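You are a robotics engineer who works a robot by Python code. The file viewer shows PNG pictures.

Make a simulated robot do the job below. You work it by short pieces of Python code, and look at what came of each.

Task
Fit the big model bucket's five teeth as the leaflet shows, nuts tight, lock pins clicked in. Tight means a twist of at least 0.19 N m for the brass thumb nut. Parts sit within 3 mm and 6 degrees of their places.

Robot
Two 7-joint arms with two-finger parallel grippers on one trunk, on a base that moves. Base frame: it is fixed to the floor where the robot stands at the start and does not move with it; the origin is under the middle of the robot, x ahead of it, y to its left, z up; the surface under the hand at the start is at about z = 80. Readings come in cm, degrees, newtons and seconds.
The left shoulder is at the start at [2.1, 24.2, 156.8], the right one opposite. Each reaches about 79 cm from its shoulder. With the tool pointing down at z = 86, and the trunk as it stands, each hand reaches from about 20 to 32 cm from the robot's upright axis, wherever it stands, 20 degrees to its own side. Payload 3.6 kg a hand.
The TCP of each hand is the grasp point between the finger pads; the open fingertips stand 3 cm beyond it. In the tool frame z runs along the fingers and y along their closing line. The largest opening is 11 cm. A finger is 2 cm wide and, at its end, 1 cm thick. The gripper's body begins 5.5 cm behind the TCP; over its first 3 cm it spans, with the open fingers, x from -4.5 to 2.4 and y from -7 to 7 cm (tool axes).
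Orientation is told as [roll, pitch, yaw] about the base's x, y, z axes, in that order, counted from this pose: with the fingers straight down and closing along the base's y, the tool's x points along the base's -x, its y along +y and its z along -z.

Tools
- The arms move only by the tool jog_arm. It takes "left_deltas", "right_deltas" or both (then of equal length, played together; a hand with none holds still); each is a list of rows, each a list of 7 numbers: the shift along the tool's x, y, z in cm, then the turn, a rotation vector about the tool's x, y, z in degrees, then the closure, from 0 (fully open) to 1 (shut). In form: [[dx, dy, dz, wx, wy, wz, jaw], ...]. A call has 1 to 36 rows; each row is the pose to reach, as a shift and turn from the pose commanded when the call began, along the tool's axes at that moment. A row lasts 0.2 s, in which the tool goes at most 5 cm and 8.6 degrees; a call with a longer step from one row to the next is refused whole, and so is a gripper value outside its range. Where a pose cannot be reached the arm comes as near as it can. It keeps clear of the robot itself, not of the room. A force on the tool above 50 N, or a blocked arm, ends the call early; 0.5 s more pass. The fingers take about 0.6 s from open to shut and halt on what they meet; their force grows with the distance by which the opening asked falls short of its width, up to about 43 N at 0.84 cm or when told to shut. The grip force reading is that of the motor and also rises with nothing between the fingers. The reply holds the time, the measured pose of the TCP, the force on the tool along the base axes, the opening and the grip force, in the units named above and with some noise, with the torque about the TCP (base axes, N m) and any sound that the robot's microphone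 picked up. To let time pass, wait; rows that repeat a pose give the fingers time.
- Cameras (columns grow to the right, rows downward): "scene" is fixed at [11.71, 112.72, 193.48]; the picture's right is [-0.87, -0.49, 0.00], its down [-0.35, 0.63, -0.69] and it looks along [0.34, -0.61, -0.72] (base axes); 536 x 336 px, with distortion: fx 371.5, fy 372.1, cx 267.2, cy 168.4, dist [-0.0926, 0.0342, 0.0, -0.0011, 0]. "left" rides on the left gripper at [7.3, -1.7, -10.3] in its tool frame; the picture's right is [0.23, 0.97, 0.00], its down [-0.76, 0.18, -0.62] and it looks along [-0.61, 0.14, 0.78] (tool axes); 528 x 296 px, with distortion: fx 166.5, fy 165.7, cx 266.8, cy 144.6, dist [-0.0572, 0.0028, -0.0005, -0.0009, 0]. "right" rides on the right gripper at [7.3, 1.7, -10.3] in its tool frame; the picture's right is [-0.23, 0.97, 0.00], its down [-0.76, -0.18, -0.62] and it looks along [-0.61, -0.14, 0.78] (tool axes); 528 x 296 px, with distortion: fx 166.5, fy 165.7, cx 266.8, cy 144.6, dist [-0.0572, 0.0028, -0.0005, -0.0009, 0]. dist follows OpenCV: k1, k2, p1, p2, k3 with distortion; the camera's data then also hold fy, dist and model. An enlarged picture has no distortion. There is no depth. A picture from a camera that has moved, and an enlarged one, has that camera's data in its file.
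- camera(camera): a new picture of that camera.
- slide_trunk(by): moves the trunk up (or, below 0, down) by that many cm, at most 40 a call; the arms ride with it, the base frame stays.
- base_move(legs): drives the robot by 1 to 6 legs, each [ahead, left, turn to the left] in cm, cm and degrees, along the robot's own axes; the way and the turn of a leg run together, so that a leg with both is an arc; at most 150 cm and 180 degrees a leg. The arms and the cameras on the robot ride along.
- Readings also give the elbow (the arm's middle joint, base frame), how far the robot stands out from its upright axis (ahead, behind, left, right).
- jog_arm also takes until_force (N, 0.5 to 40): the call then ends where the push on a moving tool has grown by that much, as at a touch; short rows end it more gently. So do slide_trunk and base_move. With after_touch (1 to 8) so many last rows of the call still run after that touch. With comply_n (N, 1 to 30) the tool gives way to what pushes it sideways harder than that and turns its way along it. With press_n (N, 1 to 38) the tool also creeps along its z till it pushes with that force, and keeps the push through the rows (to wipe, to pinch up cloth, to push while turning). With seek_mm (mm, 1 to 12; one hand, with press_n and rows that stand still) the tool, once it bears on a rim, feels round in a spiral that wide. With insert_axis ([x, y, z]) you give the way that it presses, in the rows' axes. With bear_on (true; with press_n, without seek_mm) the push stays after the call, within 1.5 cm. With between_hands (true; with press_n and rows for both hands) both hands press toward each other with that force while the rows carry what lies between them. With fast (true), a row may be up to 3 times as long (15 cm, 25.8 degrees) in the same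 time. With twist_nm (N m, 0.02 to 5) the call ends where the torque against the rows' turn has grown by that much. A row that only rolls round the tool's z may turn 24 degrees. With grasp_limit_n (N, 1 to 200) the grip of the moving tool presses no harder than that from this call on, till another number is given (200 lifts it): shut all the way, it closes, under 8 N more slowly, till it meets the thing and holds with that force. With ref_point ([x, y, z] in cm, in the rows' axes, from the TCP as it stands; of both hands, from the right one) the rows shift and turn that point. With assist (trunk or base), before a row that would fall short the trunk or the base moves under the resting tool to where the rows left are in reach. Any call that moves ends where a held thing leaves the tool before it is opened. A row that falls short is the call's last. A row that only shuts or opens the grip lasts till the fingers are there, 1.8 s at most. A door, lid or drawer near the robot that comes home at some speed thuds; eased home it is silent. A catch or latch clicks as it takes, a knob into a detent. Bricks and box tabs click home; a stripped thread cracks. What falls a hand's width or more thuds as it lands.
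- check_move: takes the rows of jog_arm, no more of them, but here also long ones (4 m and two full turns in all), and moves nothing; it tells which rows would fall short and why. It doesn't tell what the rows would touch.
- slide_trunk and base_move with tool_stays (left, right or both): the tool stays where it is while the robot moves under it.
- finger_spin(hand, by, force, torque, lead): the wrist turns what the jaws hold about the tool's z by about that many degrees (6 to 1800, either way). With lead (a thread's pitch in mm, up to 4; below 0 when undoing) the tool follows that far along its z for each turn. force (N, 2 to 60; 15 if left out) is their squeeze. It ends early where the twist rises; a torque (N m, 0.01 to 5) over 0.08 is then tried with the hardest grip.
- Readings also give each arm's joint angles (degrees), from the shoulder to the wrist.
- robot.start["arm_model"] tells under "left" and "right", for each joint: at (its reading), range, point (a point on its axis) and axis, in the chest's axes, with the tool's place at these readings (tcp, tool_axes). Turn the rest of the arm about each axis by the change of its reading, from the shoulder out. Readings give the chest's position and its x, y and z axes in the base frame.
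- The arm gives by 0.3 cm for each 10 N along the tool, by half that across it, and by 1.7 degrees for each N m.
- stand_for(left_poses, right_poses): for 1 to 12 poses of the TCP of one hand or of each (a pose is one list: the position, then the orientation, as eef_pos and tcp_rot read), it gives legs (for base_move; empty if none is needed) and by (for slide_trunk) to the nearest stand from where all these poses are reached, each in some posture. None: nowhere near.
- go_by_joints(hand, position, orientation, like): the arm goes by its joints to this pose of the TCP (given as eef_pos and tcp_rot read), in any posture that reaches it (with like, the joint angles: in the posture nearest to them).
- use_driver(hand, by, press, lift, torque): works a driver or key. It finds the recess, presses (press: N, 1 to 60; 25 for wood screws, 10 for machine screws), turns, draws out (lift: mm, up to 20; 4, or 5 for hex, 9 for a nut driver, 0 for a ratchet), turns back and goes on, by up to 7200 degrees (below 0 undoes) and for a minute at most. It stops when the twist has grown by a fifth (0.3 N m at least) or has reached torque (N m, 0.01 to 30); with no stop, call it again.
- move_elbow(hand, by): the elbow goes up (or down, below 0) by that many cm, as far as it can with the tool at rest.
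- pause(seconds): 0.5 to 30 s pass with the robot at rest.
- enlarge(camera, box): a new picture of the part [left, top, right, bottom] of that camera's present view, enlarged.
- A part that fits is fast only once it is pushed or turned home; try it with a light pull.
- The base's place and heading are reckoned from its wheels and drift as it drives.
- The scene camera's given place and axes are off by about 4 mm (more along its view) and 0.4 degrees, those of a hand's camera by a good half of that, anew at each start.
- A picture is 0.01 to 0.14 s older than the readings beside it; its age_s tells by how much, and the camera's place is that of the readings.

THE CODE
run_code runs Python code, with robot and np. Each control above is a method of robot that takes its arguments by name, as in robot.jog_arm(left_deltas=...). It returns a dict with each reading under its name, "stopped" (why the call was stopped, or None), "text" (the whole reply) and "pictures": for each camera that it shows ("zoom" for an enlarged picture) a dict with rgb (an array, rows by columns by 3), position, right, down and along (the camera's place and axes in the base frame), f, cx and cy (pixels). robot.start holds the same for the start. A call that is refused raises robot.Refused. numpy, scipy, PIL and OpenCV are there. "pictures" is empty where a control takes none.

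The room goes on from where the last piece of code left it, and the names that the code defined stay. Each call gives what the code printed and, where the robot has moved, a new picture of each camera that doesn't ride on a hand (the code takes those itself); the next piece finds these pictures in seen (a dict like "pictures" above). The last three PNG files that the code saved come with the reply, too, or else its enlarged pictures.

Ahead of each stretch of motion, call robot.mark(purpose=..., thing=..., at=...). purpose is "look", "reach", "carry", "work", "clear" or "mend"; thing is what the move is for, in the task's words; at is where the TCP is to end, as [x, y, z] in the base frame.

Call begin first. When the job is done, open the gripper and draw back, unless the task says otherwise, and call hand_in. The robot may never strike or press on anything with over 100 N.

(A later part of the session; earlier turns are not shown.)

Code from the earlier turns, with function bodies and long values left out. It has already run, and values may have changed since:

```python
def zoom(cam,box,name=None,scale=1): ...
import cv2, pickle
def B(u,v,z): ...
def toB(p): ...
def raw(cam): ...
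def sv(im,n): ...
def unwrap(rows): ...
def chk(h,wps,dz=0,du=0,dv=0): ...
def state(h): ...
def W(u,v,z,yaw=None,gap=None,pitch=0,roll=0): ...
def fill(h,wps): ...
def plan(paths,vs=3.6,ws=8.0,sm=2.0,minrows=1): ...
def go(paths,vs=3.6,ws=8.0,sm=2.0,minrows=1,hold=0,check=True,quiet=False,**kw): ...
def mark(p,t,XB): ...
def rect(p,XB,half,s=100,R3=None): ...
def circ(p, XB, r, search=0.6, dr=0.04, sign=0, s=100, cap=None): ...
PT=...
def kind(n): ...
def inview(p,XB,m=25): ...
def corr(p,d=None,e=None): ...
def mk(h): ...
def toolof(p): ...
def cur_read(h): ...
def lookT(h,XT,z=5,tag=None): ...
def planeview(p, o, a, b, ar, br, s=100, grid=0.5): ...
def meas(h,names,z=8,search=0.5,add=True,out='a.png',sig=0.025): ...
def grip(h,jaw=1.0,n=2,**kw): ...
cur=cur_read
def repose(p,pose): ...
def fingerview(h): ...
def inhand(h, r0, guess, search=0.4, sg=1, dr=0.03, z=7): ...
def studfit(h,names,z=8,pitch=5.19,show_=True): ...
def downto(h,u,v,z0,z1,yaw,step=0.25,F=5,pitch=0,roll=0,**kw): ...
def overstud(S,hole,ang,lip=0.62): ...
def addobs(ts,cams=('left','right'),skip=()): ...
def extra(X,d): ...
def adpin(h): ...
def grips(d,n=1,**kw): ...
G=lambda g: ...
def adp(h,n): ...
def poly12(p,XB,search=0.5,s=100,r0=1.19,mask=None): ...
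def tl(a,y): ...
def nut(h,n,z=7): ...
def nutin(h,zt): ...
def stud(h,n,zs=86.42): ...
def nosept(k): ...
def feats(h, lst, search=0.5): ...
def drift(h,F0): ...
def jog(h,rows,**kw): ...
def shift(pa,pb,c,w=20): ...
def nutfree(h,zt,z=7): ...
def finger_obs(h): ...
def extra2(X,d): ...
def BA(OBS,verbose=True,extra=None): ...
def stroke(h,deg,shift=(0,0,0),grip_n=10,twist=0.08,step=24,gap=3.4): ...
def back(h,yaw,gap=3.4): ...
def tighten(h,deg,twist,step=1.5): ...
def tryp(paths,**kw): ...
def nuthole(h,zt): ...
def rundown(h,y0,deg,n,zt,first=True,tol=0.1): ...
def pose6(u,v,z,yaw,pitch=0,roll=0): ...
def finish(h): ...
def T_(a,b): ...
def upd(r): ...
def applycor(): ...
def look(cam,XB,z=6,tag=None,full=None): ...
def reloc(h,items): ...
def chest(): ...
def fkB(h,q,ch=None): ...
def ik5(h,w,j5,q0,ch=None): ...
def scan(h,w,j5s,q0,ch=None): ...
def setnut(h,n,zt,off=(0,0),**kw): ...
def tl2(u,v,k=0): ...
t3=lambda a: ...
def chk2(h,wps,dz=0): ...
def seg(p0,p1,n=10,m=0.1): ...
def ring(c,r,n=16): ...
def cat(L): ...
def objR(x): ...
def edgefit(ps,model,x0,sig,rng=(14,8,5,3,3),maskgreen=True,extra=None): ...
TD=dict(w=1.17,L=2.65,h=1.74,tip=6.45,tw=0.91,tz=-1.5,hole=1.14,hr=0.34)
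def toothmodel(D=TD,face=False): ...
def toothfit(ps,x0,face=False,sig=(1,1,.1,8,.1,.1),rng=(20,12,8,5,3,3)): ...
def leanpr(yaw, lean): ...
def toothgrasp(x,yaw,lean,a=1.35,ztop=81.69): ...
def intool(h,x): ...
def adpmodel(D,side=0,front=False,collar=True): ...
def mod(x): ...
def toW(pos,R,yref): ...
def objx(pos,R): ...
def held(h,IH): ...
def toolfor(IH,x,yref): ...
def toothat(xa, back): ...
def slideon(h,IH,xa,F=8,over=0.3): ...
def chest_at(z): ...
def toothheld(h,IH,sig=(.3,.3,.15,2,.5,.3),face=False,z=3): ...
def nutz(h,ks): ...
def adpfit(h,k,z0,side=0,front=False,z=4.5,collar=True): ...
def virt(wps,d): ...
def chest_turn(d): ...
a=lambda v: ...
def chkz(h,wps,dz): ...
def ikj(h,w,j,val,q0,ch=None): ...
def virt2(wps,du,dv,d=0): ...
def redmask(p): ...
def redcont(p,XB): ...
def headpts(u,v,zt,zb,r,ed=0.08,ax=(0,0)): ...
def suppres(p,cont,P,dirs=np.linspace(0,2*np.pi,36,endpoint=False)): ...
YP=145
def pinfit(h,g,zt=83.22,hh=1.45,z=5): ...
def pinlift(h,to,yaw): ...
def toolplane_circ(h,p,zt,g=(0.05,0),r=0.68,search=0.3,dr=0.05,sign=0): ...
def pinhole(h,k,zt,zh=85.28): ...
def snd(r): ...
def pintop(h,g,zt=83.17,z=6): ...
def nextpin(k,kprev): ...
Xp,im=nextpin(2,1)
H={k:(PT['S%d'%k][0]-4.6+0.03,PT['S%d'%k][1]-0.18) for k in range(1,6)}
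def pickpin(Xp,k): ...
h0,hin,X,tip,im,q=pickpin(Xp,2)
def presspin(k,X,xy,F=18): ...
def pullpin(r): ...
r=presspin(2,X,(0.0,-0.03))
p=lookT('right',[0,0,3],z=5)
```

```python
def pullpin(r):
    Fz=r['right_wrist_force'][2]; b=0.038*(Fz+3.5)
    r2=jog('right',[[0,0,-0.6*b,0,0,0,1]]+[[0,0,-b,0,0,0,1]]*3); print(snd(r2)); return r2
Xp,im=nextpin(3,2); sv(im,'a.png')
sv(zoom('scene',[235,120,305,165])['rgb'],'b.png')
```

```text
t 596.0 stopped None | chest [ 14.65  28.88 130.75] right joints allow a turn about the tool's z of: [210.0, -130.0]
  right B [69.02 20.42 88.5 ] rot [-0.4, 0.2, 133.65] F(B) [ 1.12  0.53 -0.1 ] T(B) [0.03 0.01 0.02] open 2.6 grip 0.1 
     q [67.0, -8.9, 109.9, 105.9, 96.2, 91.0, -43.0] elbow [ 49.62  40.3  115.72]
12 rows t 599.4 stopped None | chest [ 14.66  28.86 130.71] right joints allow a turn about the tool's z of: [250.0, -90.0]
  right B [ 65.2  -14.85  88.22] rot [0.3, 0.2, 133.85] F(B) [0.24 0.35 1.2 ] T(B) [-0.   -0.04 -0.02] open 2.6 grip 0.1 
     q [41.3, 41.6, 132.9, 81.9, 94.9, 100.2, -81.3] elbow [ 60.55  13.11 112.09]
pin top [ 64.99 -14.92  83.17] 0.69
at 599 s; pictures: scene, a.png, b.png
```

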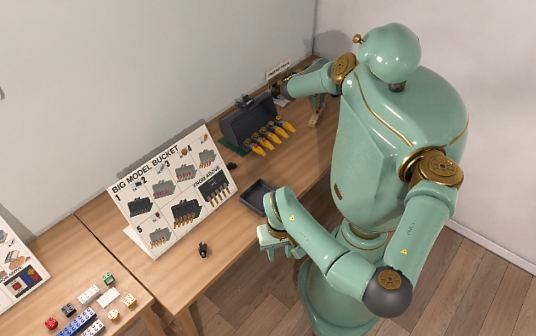

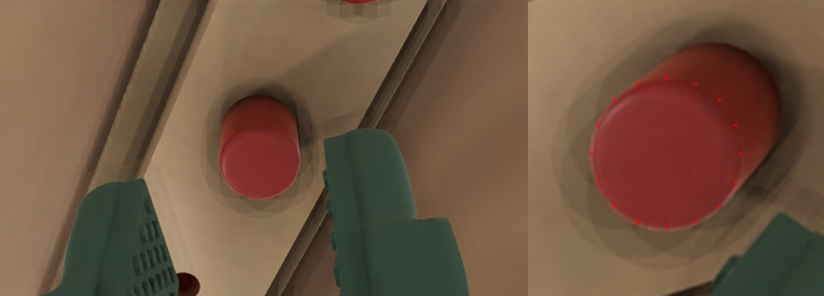

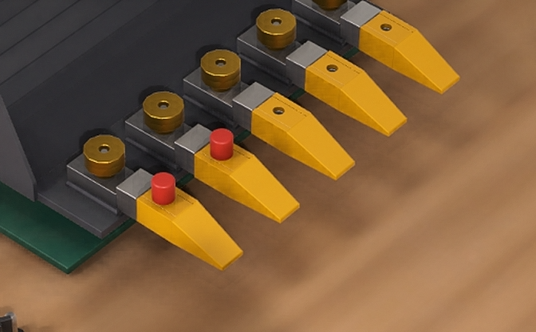

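```python
def pickpin(Xp,k,zg=85.05):
    s=state('right')
    r=go({'right':[W(Xp[0],Xp[1],zg+1.55,YP),W(Xp[0],Xp[1],zg,YP)]},vs=1.2,until_force=6)
    X2,im=pintop('right',Xp); pos,R=cur('right'); h0=R.T@(B(*X2)-pos); print('head top in tool',h0)
    assert r['stopped'] is None and abs(h0[1])<0.25 and abs(h0[0])<0.35
    r=grip('right',1.0,1); assert 1.1<r['right_opening']<1.35
    mark('carry','lock pin to tooth %d'%k,(*H[k],88.7))
    s=state('right')
    r=go({'right':[W(s[0],s[1],s[2]+2.0,s[3],pitch=s[4],roll=s[5])]},vs=1.0,sm=1,until_force=5); assert r['stopped'] is None
    a_=np.array(s[:2]); b_=np.array(H[k])
    go({'right':[W(*(a_+0.1*(b_-a_)),90.3,YP),W(*(a_+0.45*(b_-a_)),91.8,YP),W(*(a_+0.9*(b_-a_)),91.8,YP),W(*b_,91.4,YP)]},vs=3.8)
    hin,X,tip,im2,q=pinhole('right',k,1.86); print('x before the grip',h0[0].round(3),'in hand',hin[0].round(3))
    return h0,hin,X,tip,im2,q
h0,hin,X,tip,im,q=pickpin(Xp,3,85.22)
sv(im,'a.png'); sv(planeview(q,B(*X),B(0,-1,0),B(-1,0,0),(-1.3,1.3),(-1.6,1.0),s=160,grid=0),'b.png')
```

```text
5 rows t 601.3 stopped None | chest [ 14.49  28.76 130.89] right joints allow a turn about the tool's z of: [250.0, -130.0]
  right B [ 64.8  -15.    85.15] rot [0.3, 0.2, 133.85] F(B) [-0.1  -0.02  0.  ] T(B) [ 0.02 -0.01 -0.01] open 2.6 grip 0.0 
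     q [35.0, 38.5, 134.4, 77.1, 101.0, 98.6, -76.8] elbow [ 58.68  12.88 109.95]
pin top [ 64.92 -15.07  83.17] 0.68
head top in tool [ 0.12 -0.02  1.98]
t 601.9 stopped None | chest [ 14.49  28.76 130.89] right joints allow a turn about the tool's z of: [250.0, -130.0]
  right B [ 64.9  -14.88  85.11] rot [0.3, 0.2, 133.85] F(B) [1.67 0.33 0.3 ] T(B) [ 0.04 -0.03  0.04] open 1.25 grip 42.8 
     q [35.0, 38.5, 134.5, 77.0, 101.1, 98.4, -76.7] elbow [ 58.68  12.88 109.95]
3 rows t 603.1 stopped None | chest [ 14.49  28.77 130.89] right joints allow a turn about the tool's z of: [250.0, -130.0]
  right B [ 64.94 -15.01  87.17] rot [0.3, 0.2, 133.85] F(B) [ 0.06 -0.29  0.  ] T(B) [-0.01  0.01 -0.02] open 1.24 grip 43.4 
     q [37.2, 39.2, 132.5, 80.7, 98.2, 101.9, -79.9] elbow [ 59.04  13.37 110.47]
11 rows t 606.1 stopped None | chest [ 14.49  28.78 130.89] right joints allow a turn about the tool's z of: [220.0, -110.0]
  right B [69.14 15.25 91.55] rot [-0.3, -0.2, 133.75] F(B) [0.02 0.41 0.  ] T(B) [-0.01 -0.02 -0.01] open 1.24 grip 42.6 
     q [65.7, -3.0, 107.5, 110.1, 91.6, 101.2, -55.0] elbow [ 51.99  38.29 115.3 ]
head in tool [ 0.12 -0.02  1.86] 0.63 hole [68.99 15.29 85.28] 0.355 tip [69.25 15.22 87.09] diff [-0.26  0.07 -1.81]
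x before the grip 0.123 in hand 0.125
at 606 s; pictures: scene, a.png, b.png
```

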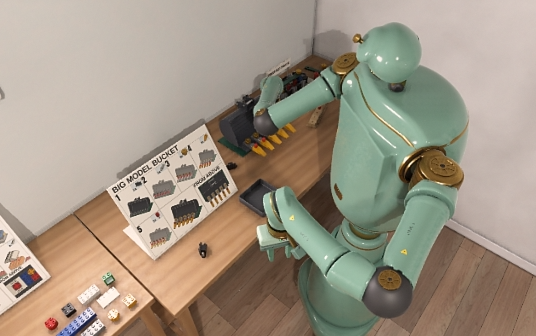

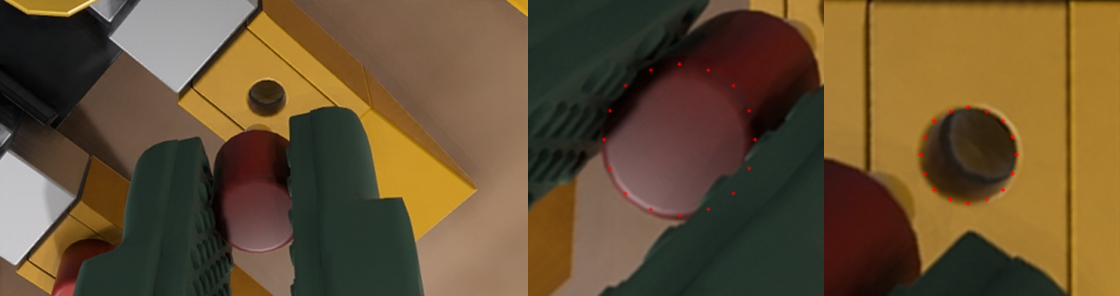

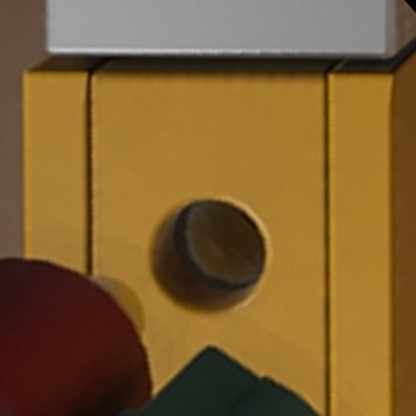

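```python
r=presspin(3,X,(0.11,-0.03))
if r.get('heard') and 'snap' in str(r.get('heard')): r2=pullpin(r)
p=lookT('right',[0,0,3],z=5); sv(p['rgb'],'a.png')
```

```text
shift [-0.24  0.05]
t 609.9 stopped None | chest [ 14.5   29.01 130.82] right joints allow a turn about the tool's z of: [220.0, -120.0] heard: snap
  right B [68.93 15.26 88.53] rot [-0.5, -0.1, 133.65] F(B) [ 1.71  2.18 13.8 ] T(B) [-0.01 -0.03 -0.01] open 1.24 grip 42.9 
     q [61.5, -3.4, 108.8, 106.2, 97.1, 98.4, -51.4] elbow [ 51.25  37.21 113.5 ]
heard snap
t 610.8 stopped None | chest [ 14.61  28.84 130.86] right joints allow a turn about the tool's z of: [220.0, -120.0]
  right B [68.94 15.26 88.53] rot [-0.6, -0.1, 133.75] F(B) [ 2.59  1.33 -1.1 ] T(B) [ 0.04 -0.07  0.01] open 1.24 grip 43.0 
     q [61.6, -3.5, 108.8, 106.4, 96.9, 98.6, -51.6] elbow [ 51.22  37.17 113.48]
(None, [2.09, 0.27, -1.71])
at 611 s; pictures: scene, a.png
```

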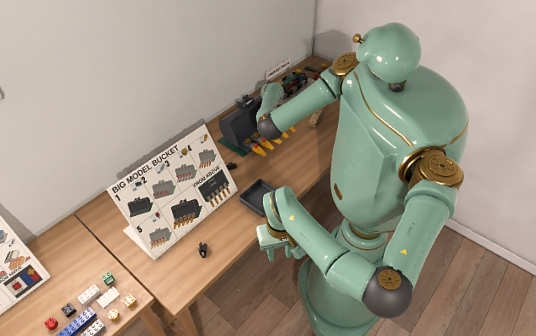

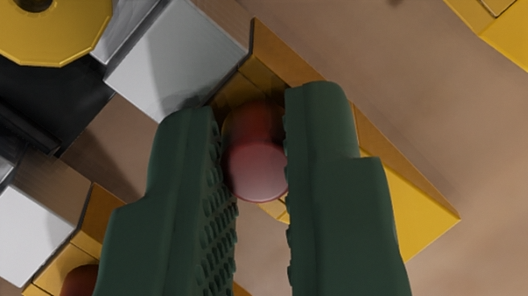

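```python
r2=jog('right',[[0,0,-0.13,0,0,0,1]]*3); print(snd(r2))
assert r2['right_mean force'][2]<-3
Xp,im=nextpin(4,3); sv(im,'a.png')
sv(zoom('scene',[235,120,305,165])['rgb'],'b.png')
```

```text
t 611.5 stopped None | chest [ 14.63  28.84 130.86] right joints allow a turn about the tool's z of: [220.0, -120.0]
  right B [68.94 15.26 88.53] rot [-0.6, -0.1, 133.75] F(B) [ 2.    1.73 -4.1 ] T(B) [ 0.03 -0.06  0.01] open 1.24 grip 42.8 
     q [61.7, -3.5, 108.8, 106.5, 96.8, 98.7, -51.7] elbow [ 51.23  37.19 113.56]
(None, [1.77, 0.84, -4.89])
t 613.2 stopped None | chest [ 14.56  28.83 130.87] right joints allow a turn about the tool's z of: [220.0, -120.0]
  right B [68.89 15.21 88.56] rot [-0.6, -0.1, 133.75] F(B) [-0.08 -0.12  0.1 ] T(B) [ 0.03 -0.01  0.02] open 2.59 grip 0.2 
     q [61.6, -3.5, 108.8, 106.4, 96.8, 98.7, -51.7] elbow [ 51.13  37.27 113.32]
12 rows t 616.6 stopped None | chest [ 14.57  28.81 130.87] right joints allow a turn about the tool's z of: [250.0, -130.0]
  right B [ 66.03 -18.53  88.08] rot [0.3, -0.3, 133.25] F(B) [0.41 0.49 0.2 ] T(B) [-0.04  0.01  0.01] open 2.59 grip 0.1 
     q [31.3, 45.2, 135.1, 71.0, 96.9, 101.9, -76.7] elbow [ 59.03   9.23 111.94]
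pin top [ 66.06 -18.5   83.17] 0.68
at 617 s; pictures: scene, a.png, b.png
```

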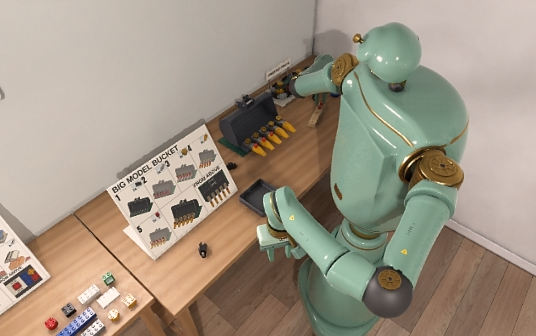

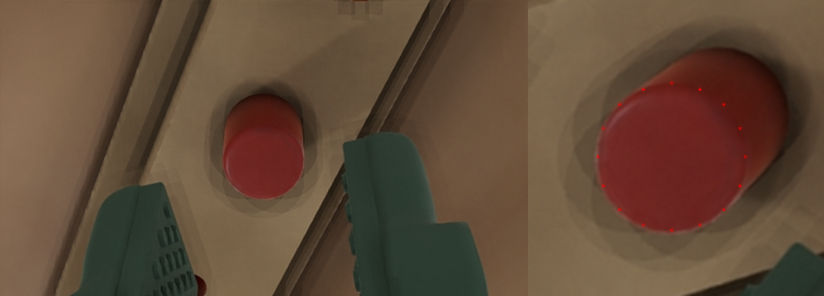

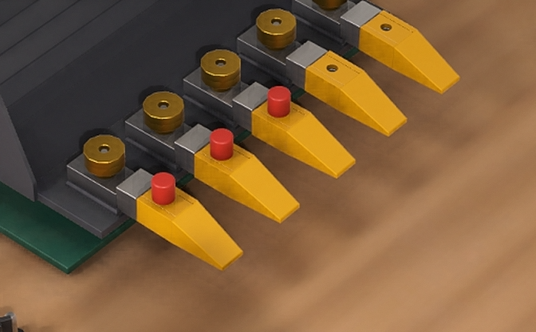

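```python
def pullpin(r):
    Fz=r['right_wrist_force'][2]; b=0.040*(Fz+4.5)
    r2=jog('right',[[0,0,-0.6*b,0,0,0,1]]+[[0,0,-b,0,0,0,1]]*3); print(snd(r2)); return r2
H={k:(PT['S%d'%k][0]-4.6,PT['S%d'%k][1]-0.15) for k in range(1,6)}
h0,hin,X,tip,im,q=pickpin(Xp,4,85.12)
sv(im,'a.png'); sv(planeview(q,B(*X),B(0,-1,0),B(-1,0,0),(-1.3,1.3),(-1.6,1.0),s=160,grid=0),'b.png')
```

```text
5 rows t 618.5 stopped None | chest [ 14.63  28.7  131.05] right joints allow a turn about the tool's z of: [240.0, -130.0]
  right B [ 65.97 -18.44  85.02] rot [0.0, 0.2, 133.95] F(B) [-0.27 -0.16 -0.3 ] T(B) [ 0.02 -0.02  0.  ] open 2.59 grip 0.0 
     q [22.0, 39.4, 132.0, 66.2, 108.1, 102.8, -70.9] elbow [ 56.05   8.55 108.78]
pin top [ 66.12 -18.61  83.17] 0.67
head top in tool [0.21 0.05 1.85]
t 619.0 stopped None | chest [ 14.65  28.71 131.05] right joints allow a turn about the tool's z of: [240.0, -130.0]
  right B [ 66.04 -18.33  85.18] rot [0.0, 0.1, 133.95] F(B) [-0.29 -0.57  0.2 ] T(B) [ 0.02  0.01 -0.02] open 1.2 grip 42.7 
     q [22.1, 39.5, 132.0, 66.3, 108.0, 103.0, -71.0] elbow [ 56.05   8.55 108.78]
3 rows t 620.2 stopped None | chest [ 14.64  28.71 131.05] right joints allow a turn about the tool's z of: [250.0, -130.0]
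  right B [ 66.02 -18.31  86.97] rot [0.0, 0.2, 133.95] F(B) [-0.24  0.67  0.8 ] T(B) [-0.01 -0.03  0.02] open 1.2 grip 42.8 
     q [23.6, 39.8, 130.2, 70.0, 105.3, 107.2, -74.3] elbow [ 56.63   8.73 108.92]
10 rows t 622.5 stopped None | chest [ 14.65  28.74 131.05] right joints allow a turn about the tool's z of: [230.0, -110.0]
  right B [68.92  9.99 91.68] rot [0.0, -0.1, 133.85] F(B) [ 0.14 -0.18  0.2 ] T(B) [-0.01  0.01  0.01] open 1.2 grip 43.1 
     q [54.4, 1.8, 102.9, 109.1, 92.4, 114.5, -62.4] elbow [ 52.08  33.61 110.74]
head in tool [ 0.15 -0.01  1.86] 0.63 hole [69.   10.28 85.28] 0.355 tip [69.04  9.91 87.22] diff [-0.04  0.36 -1.94]
x before the grip 0.211 in hand 0.148
at 623 s; pictures: scene, a.png, b.png
```

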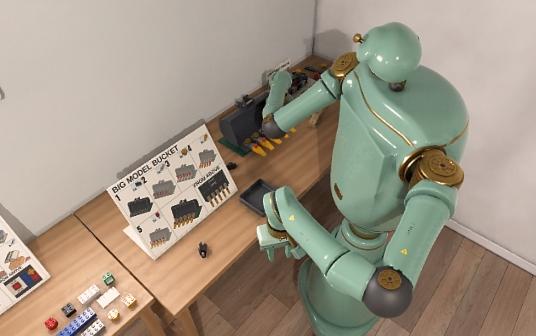

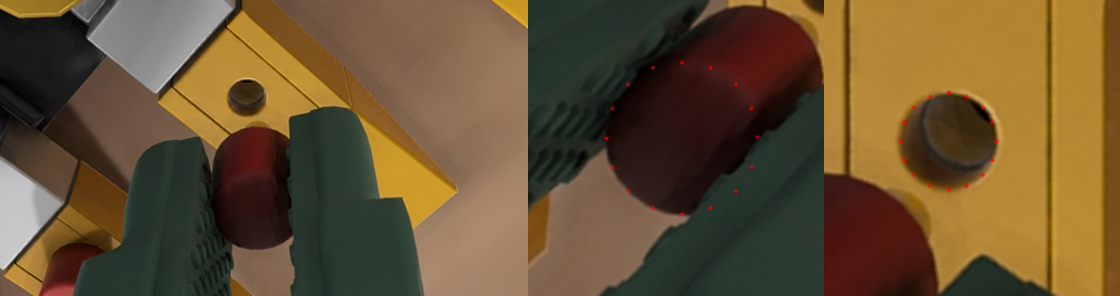

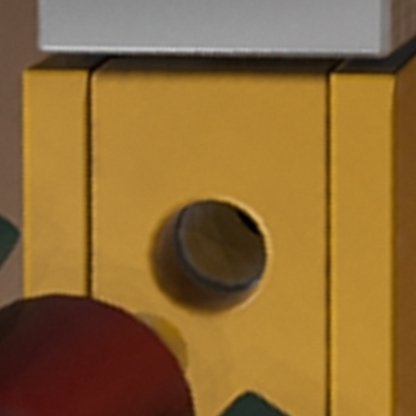

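```python
zn,ds=nutz('right',[3,4])
zh=np.clip(zn-1.27,85.15,85.55)
hin,X,tip,im,q=pinhole('right',4,1.86,zh=zh)
r=presspin(4,X,(0.16,-0.03))
if r.get('heard') and 'snap' in str(r.get('heard')): r2=pullpin(r)
p=lookT('right',[0,0,3],z=5); sv(p['rgb'],'a.png')
```

```text
3 [73.66 15.34 86.58] 0.335 [73.66 15.36 86.58] 1.221
4 [73.61 10.14 86.58] 0.33 [73.61 10.14 86.58] 1.215
nut top 86.65
head in tool [ 0.14 -0.01  1.86] 0.63 hole [69.02 10.24 85.38] 0.355 tip [69.03  9.91 87.22] diff [-0.01  0.33 -1.83]
shift [-0.02  0.32]
t 626.9 stopped stopped in row 18 (right hand): the force on the tool changed by as much as was asked; the commanded pose now lies on the row's line, as far along as the tool got | chest [ 14.61  28.73 131.04] right joints allow a turn about the tool's z of: [230.0, -180.0] heard: snap stopped in row 18 (right hand): the force on the tool changed by as much as was asked; the commanded pose now lies on the row's line, as far along as the tool got
  right B [68.87 10.31 88.54] rot [0.1, 0.2, 133.85] F(B) [-0.45 -0.29  1.4 ] T(B) [ 0.    0.   -0.04] open 1.2 grip 42.8 
     q [50.7, 0.5, 103.5, 105.0, 98.6, 110.4, -56.6] elbow [ 50.96  33.11 109.02]
heard snap
t 627.7 stopped None | chest [ 14.68  28.81 130.94] right joints allow a turn about the tool's z of: [230.0, -180.0]
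  right B [68.88 10.31 88.54] rot [0.2, -0.1, 133.85] F(B) [ 1.78 -3.31 -3.8 ] T(B) [-0.1  -0.07  0.04] open 1.2 grip 43.4 
     q [50.8, 0.6, 103.6, 105.0, 98.2, 110.7, -56.8] elbow [ 50.96  33.11 109.02]
(None, [0.63, -3.3, -4.49])
at 628 s; pictures: scene, a.png
```

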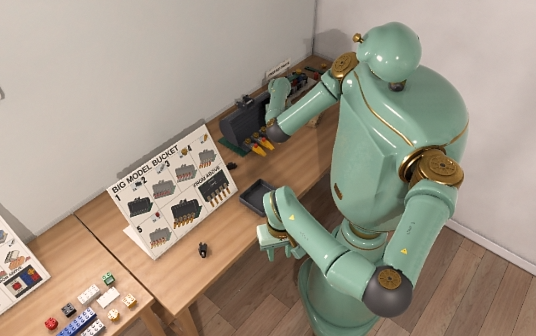

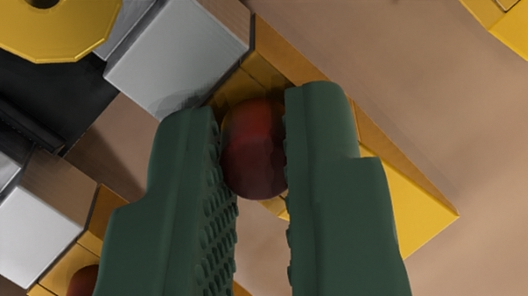

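```python
Xp,im=nextpin(5,4); sv(im,'a.png')
sv(zoom('scene',[235,120,305,165])['rgb'],'b.png')
```

```text
t 629.1 stopped None | chest [ 14.6   28.87 130.97] right joints allow a turn about the tool's z of: [230.0, -180.0]
  right B [68.93 10.3  88.61] rot [0.3, -0.1, 133.85] F(B) [-0.59 -0.63 -0.3 ] T(B) [ 0.04 -0.03 -0.03] open 2.6 grip 0.1 
     q [50.7, 0.7, 103.5, 104.7, 98.2, 110.6, -56.6] elbow [ 50.97  33.03 109.21]
11 rows t 631.8 stopped None | chest [ 14.63  28.84 130.99] right joints allow a turn about the tool's z of: [240.0, -130.0]
  right B [ 67.27 -22.03  87.78] rot [-0.2, -0.2, 133.25] F(B) [-0.02  0.1   1.4 ] T(B) [-0.02  0.02  0.  ] open 2.6 grip 0.1 
     q [14.5, 45.9, 133.9, 57.1, 108.1, 105.3, -68.7] elbow [ 56.09   4.18 110.42]
pin top [ 67.28 -22.04  83.17] 0.69
at 632 s; pictures: scene, a.png, b.png
```

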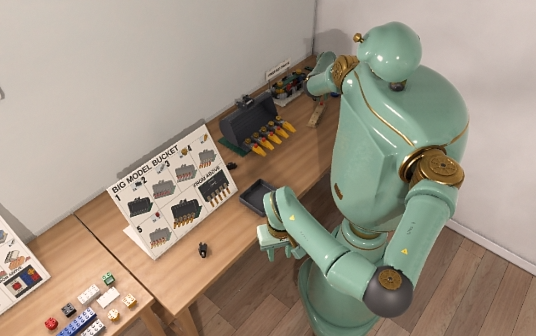

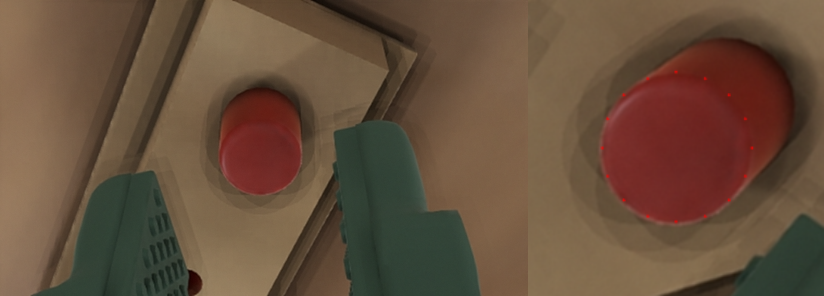

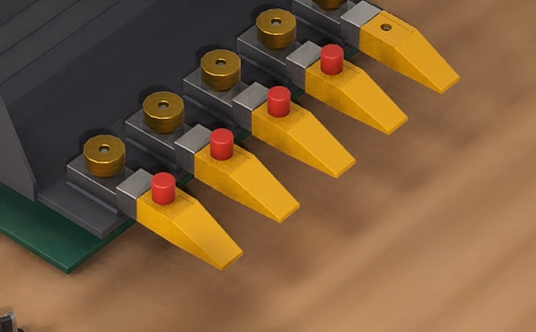

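```python
h0,hin,X,tip,im,q=pickpin(Xp,5,85.1)
zn,ds=nutz('right',[4,5])
sv(im,'a.png'); sv(planeview(q,B(*X),B(0,-1,0),B(-1,0,0),(-1.3,1.3),(-1.6,1.0),s=160,grid=0),'b.png')
```

```text
5 rows t 633.4 stopped None | chest [ 14.63  28.82 130.83] right joints allow a turn about the tool's z of: [240.0, -130.0]
  right B [ 67.24 -22.1   85.12] rot [-0.2, 0.0, 133.85] F(B) [ 0.65 -0.18 -0.6 ] T(B) [0.   0.   0.03] open 2.6 grip 0.1 
     q [7.0, 42.1, 129.0, 51.5, 119.9, 102.9, -61.9] elbow [ 53.6    2.68 109.23]
pin top [ 67.27 -22.09  83.17] 0.68
head top in tool [ 0.02 -0.02  1.95]
t 634.0 stopped None | chest [ 14.63  28.83 130.83] right joints allow a turn about the tool's z of: [240.0, -130.0]
  right B [ 67.09 -22.1   85.09] rot [-0.2, 0.0, 133.85] F(B) [ 0.25 -0.25 -0.4 ] T(B) [ 0.04 -0.02  0.  ] open 1.22 grip 42.7 
     q [7.1, 42.1, 129.0, 51.7, 119.8, 103.1, -62.0] elbow [ 53.93   3.2  109.05]
3 rows t 635.2 stopped None | chest [ 14.63  28.83 130.83] right joints allow a turn about the tool's z of: [240.0, -130.0]
  right B [ 67.14 -21.93  87.19] rot [-0.2, 0.0, 133.85] F(B) [-0.08 -0.63  0.4 ] T(B) [-0.02  0.04  0.  ] open 1.21 grip 42.7 
     q [8.3, 41.7, 126.9, 56.6, 117.5, 108.9, -65.5] elbow [ 54.08   3.84 108.93]
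10 rows t 637.5 stopped None | chest [ 14.62  28.76 130.99] right joints allow a turn about the tool's z of: [240.0, -170.0]
  right B [68.76  4.86 91.29] rot [0.0, 0.2, 133.75] F(B) [ 0.86  0.27 -0.6 ] T(B) [-0.03 -0.01  0.01] open 1.21 grip 43.3 
     q [36.8, 6.4, 95.9, 105.7, 96.2, 132.5, -66.3] elbow [ 50.55  26.26 105.03]
head in tool [ 0.05 -0.01  1.86] 0.63 hole [68.76  5.01 85.28] 0.355 tip [68.83  4.83 86.83] diff [-0.07  0.18 -1.55]
x before the grip 0.024 in hand 0.052
4 [73.44 10.11 86.58] 0.33 [73.44 10.12 86.58] 1.218
5 [73.38  4.92 86.58] 0.33 [73.38  4.92 86.58] 1.212
nut top 86.61
at 638 s; pictures: scene, a.png, b.png
```

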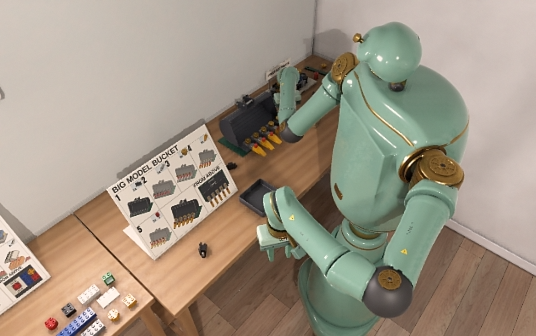

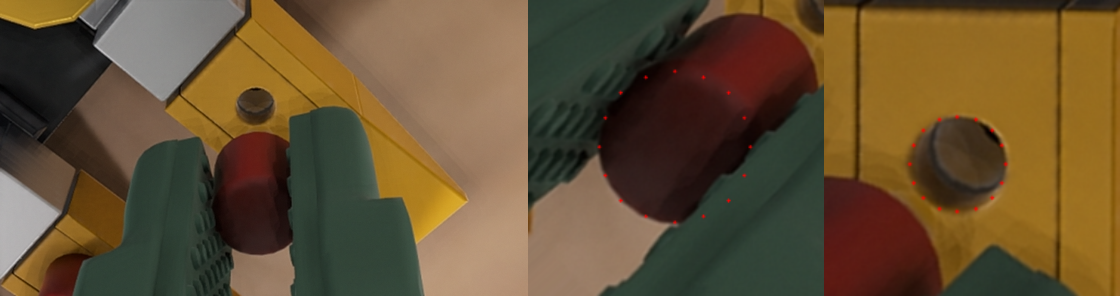

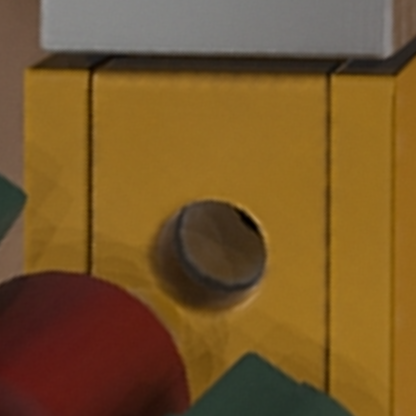

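```python
hin,X,tip,im,q=pinhole('right',5,1.86,zh=85.33)
r=presspin(5,X,(0.04,-0.03))
if r.get('heard') and 'snap' in str(r.get('heard')): r2=pullpin(r)
p=lookT('right',[0,0,3],z=5); sv(p['rgb'],'a.png')
```

```text
head in tool [ 0.06 -0.02  1.86] 0.63 hole [68.78  4.99 85.33] 0.348 tip [68.83  4.83 86.83] diff [-0.06  0.15 -1.5 ]
shift [-0.03  0.13]
t 641.7 stopped stopped in row 17 (right hand): the force on the tool changed by as much as was asked; the commanded pose now lies on the row's line, as far along as the tool got | chest [ 14.57  28.77 130.98] right joints allow a turn about the tool's z of: [230.0, -170.0] heard: snap stopped in row 17 (right hand): the force on the tool changed by as much as was asked; the commanded pose now lies on the row's line, as far along as the tool got
  right B [68.92  5.07 88.6 ] rot [-0.2, 0.6, 133.65] F(B) [-0.84 -0.37  1.3 ] T(B) [-0.06 -0.02  0.01] open 1.21 grip 43.1 
     q [34.5, 5.0, 96.6, 102.4, 103.8, 125.9, -59.3] elbow [ 48.87  26.12 104.26]
heard snap
t 642.7 stopped None | chest [ 14.76  28.68 130.98] right joints allow a turn about the tool's z of: [230.0, -170.0]
  right B [68.92  5.07 88.61] rot [0.0, 0.4, 133.85] F(B) [ 2.98 -1.14 -4.  ] T(B) [-0.03 -0.15  0.01] open 1.21 grip 43.2 
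     q [34.5, 4.8, 96.5, 102.7, 103.6, 126.1, -59.6] elbow [ 49.02  25.7  104.14]
(None, [3.36, -2.65, -3.65])
at 643 s; pictures: scene, a.png
```

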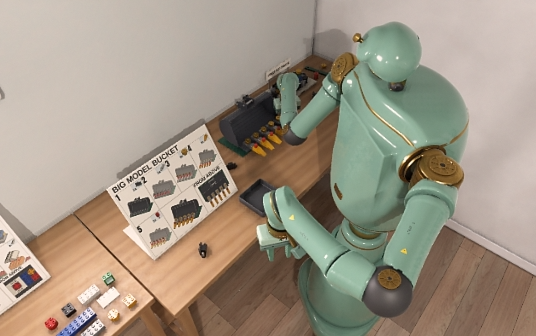

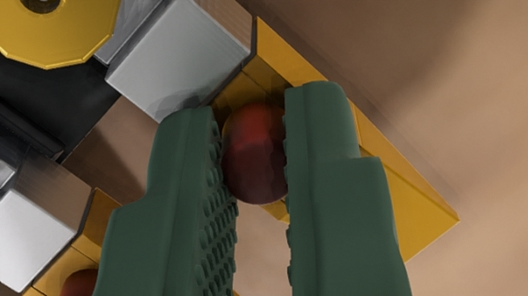

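```python
s=state('right')
mark('clear','lock pin in tooth 5',(61,-2,96))
grip('right',G(2.8),1)
pa={'right':[W(s[0],s[1],91.8,YP),W(66,2,94.5,YP,5),W(61,-2,96,YP,7)]}
print(tryp(pa))
go(pa)
pF=look('right',(68.5,13,85),z=3.5)
sv(cv2.resize(pF['rgb'],None,fx=2,fy=2,interpolation=cv2.INTER_CUBIC),'a.png')
pS=zoom('scene',[228,112,308,162]); sv(cv2.resize(pS['rgb'],None,fx=2,fy=2,interpolation=cv2.INTER_CUBIC),'b.png')
sv(cv2.resize(zoom('scene',[160,170,240,235])['rgb'],None,fx=2,fy=2,interpolation=cv2.INTER_CUBIC),'c.png')
```

```text
t 643.8 stopped None | chest [ 14.63  28.8  131.07] right joints allow a turn about the tool's z of: [230.0, -170.0]
  right B [68.85  4.95 88.5 ] rot [-0.1, 0.8, 133.95] F(B) [-0.35  0.75  0.2 ] T(B) [-0.02 -0.   -0.02] open 2.77 grip 0.2 
     q [34.4, 4.7, 96.5, 102.9, 103.9, 125.8, -59.5] elbow [ 48.93  26.27 104.33]
every row is in reach
7 rows t 646.3 stopped None | chest [ 14.62  28.8  131.11] right joints allow a turn about the tool's z of: [280.0, -70.0]
  right B [61.15 -2.05 96.29] rot [0.2, -0.5, 133.55] F(B) [ 0.31  0.47 -0.1 ] T(B) [-0.01 -0.    0.01] open 7.01 grip 0.0 
     q [45.5, 15.9, 111.3, 119.3, 80.0, 137.9, -99.9] elbow [ 55.16  25.33 108.5 ]
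at 646 s; pictures: scene, a.png, b.png, c.png
```

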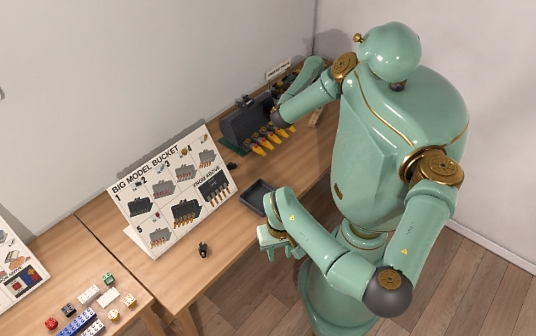

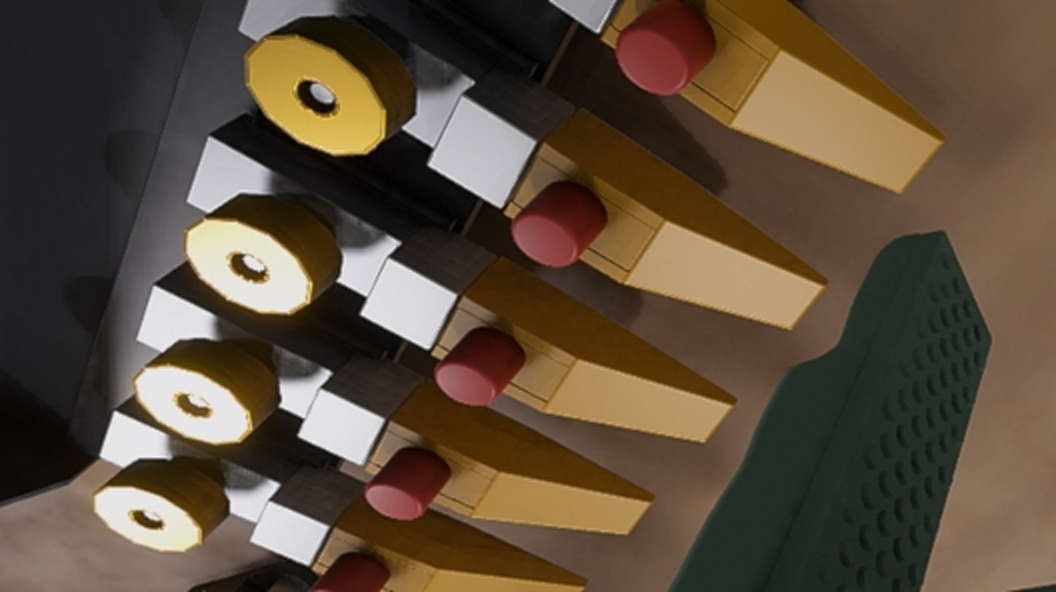

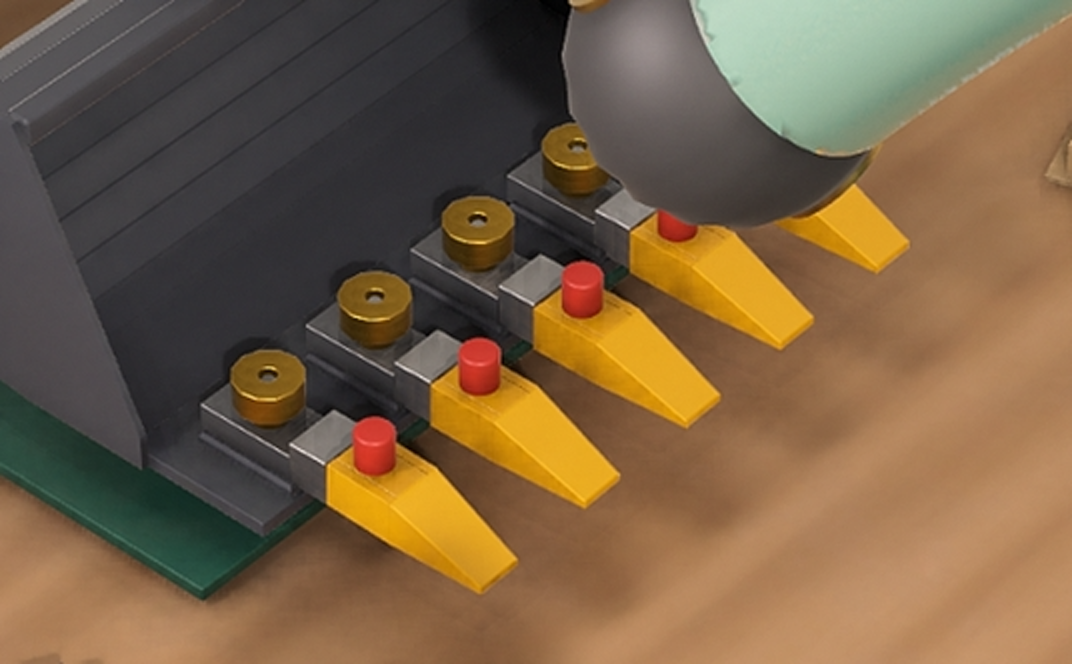

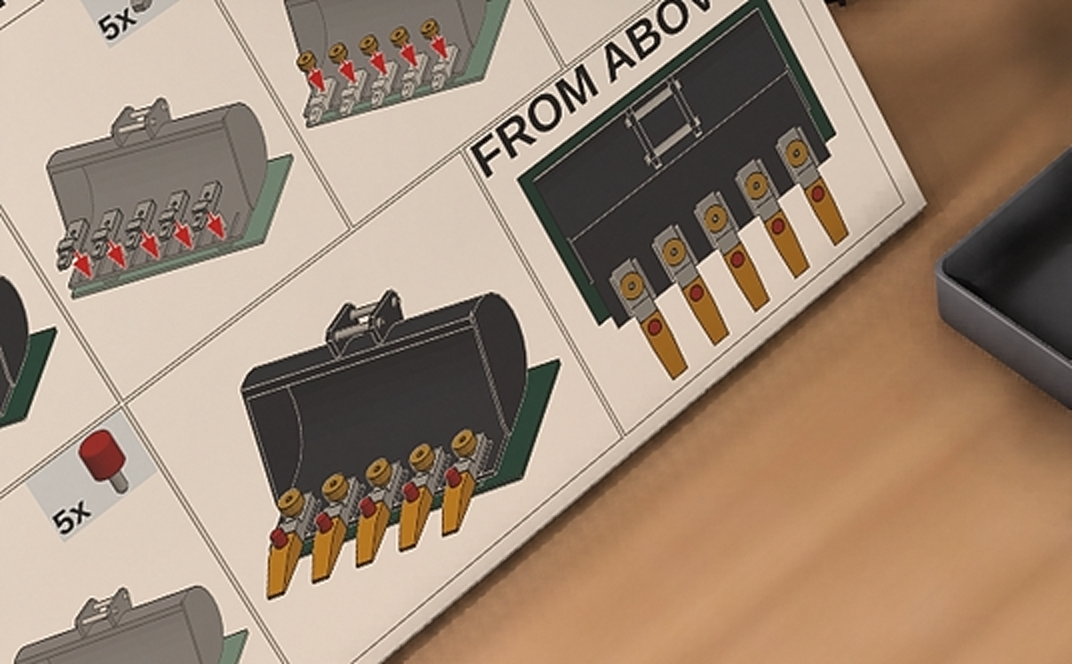

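```python
ims_=[]
for k in range(1,6):
    S=PT['S%d'%k]; p=look('right',(S[0]-6.3,S[1],84.6),z=8)
    x0=[S[0]-3.45,S[1],85.33,179.7,0,0]
    x,st_,ims=edgefit([p],toothmodel(TD,False),x0,(.4,.4,.05,3,5,.5),(14,10,6,4,3,3))
    uv,Xp_,rr,d=circ(corr(p),[S[0]-4.6,S[1],86.75],0.66,0.5,0.04)
    print(k,'tooth',x,st_,'pin top',Xp_,round(rr,2)); ims_.append(cv2.resize(ims[0],(528,296)))
sv(np.vstack([np.hstack(ims_[:2]),np.hstack(ims_[2:4]),np.hstack([ims_[4],ims_[4]*0])]),'a.png')
s0=robot.start['pictures']['scene']['rgb']; s1=raw('scene')['rgb']
sv(np.vstack([cv2.resize(s0,None,fx=1.8,fy=1.8),cv2.resize(s1,None,fx=1.8,fy=1.8)]),'b.png')
sv(cv2.resize(raw('right')['rgb'],None,fx=2,fy=2),'c.png')
```

```text
1 tooth [ 70.31  25.24  85.65 179.37   2.24   0.19] (98, 0.25) pin top [69.2  25.78 86.75] 0.62
2 tooth [ 70.28  20.55  85.32 179.62   1.31   0.04] (99, 0.25) pin top [69.13 20.4  86.75] 0.63
3 tooth [ 70.28  15.32  85.32 179.5   -0.54   0.82] (90, 0.31) pin top [69.04 15.23 86.75] 0.62
4 tooth [ 70.19  10.18  85.32 177.34   2.     0.54] (98, 0.31) pin top [69.09 10.04 86.75] 0.69
5 tooth [ 70.1    4.88  85.33 176.85   2.3    2.14] (96, 0.29) pin top [69.01  4.83 86.75] 0.69
at 646 s; pictures: a.png, b.png, c.png
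```

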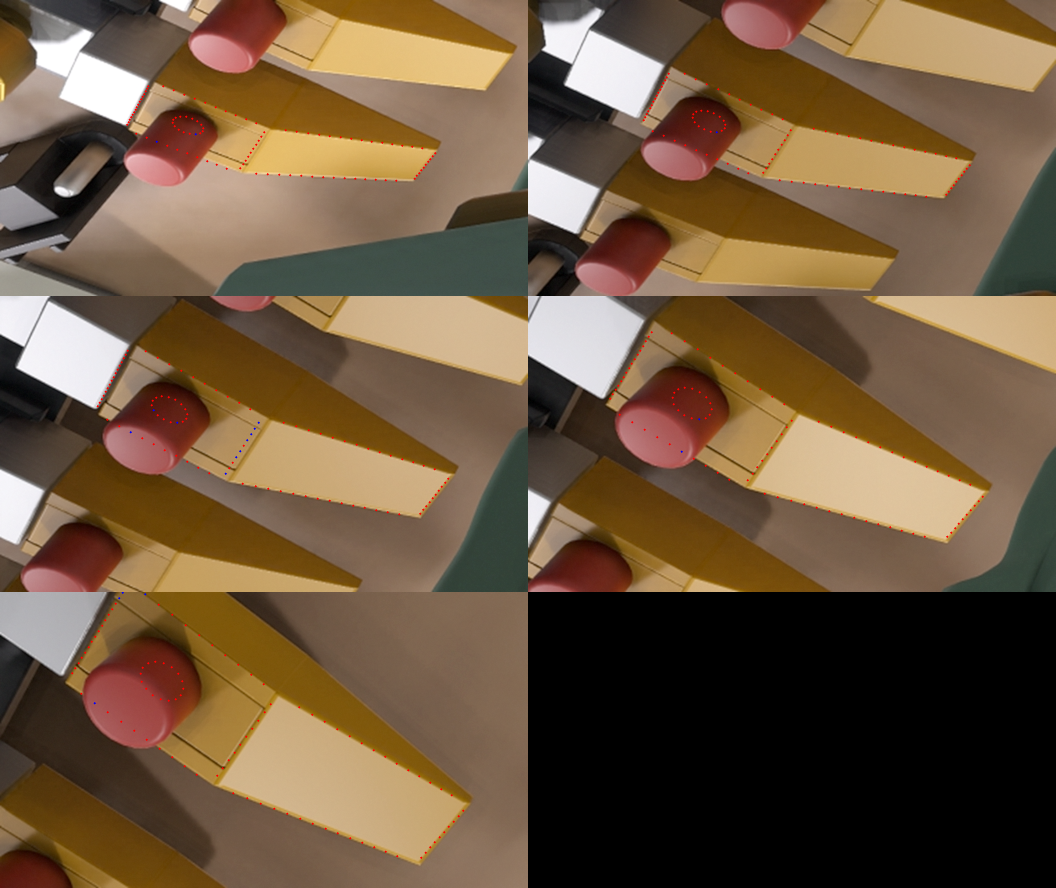

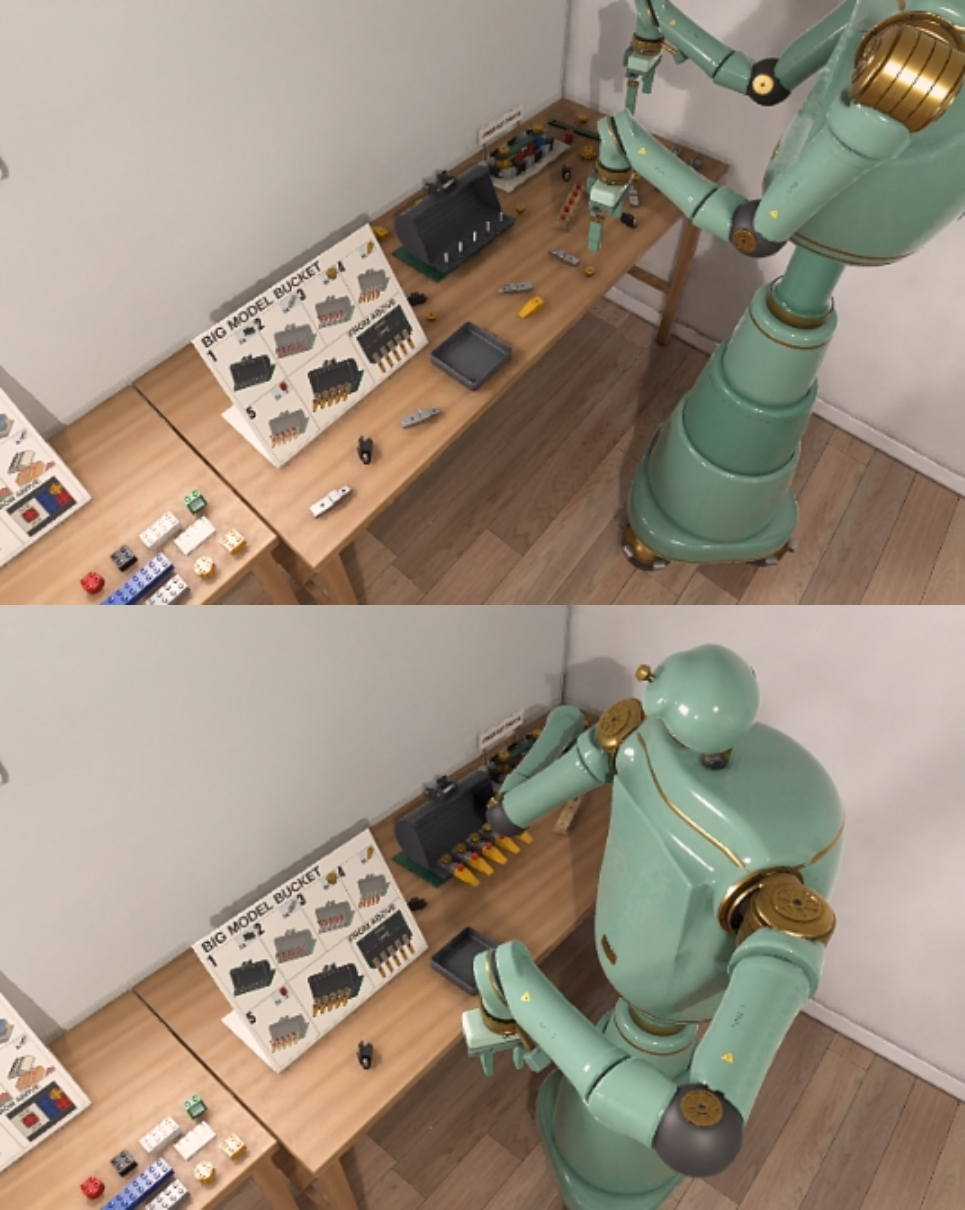

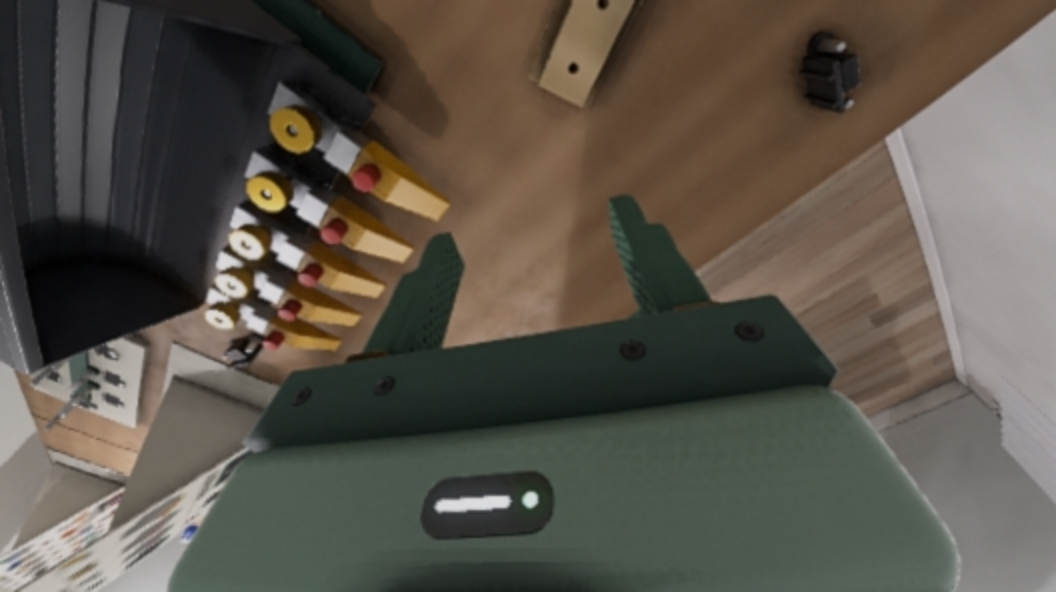

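Request:
hand_in()

```text
Handed in.
```

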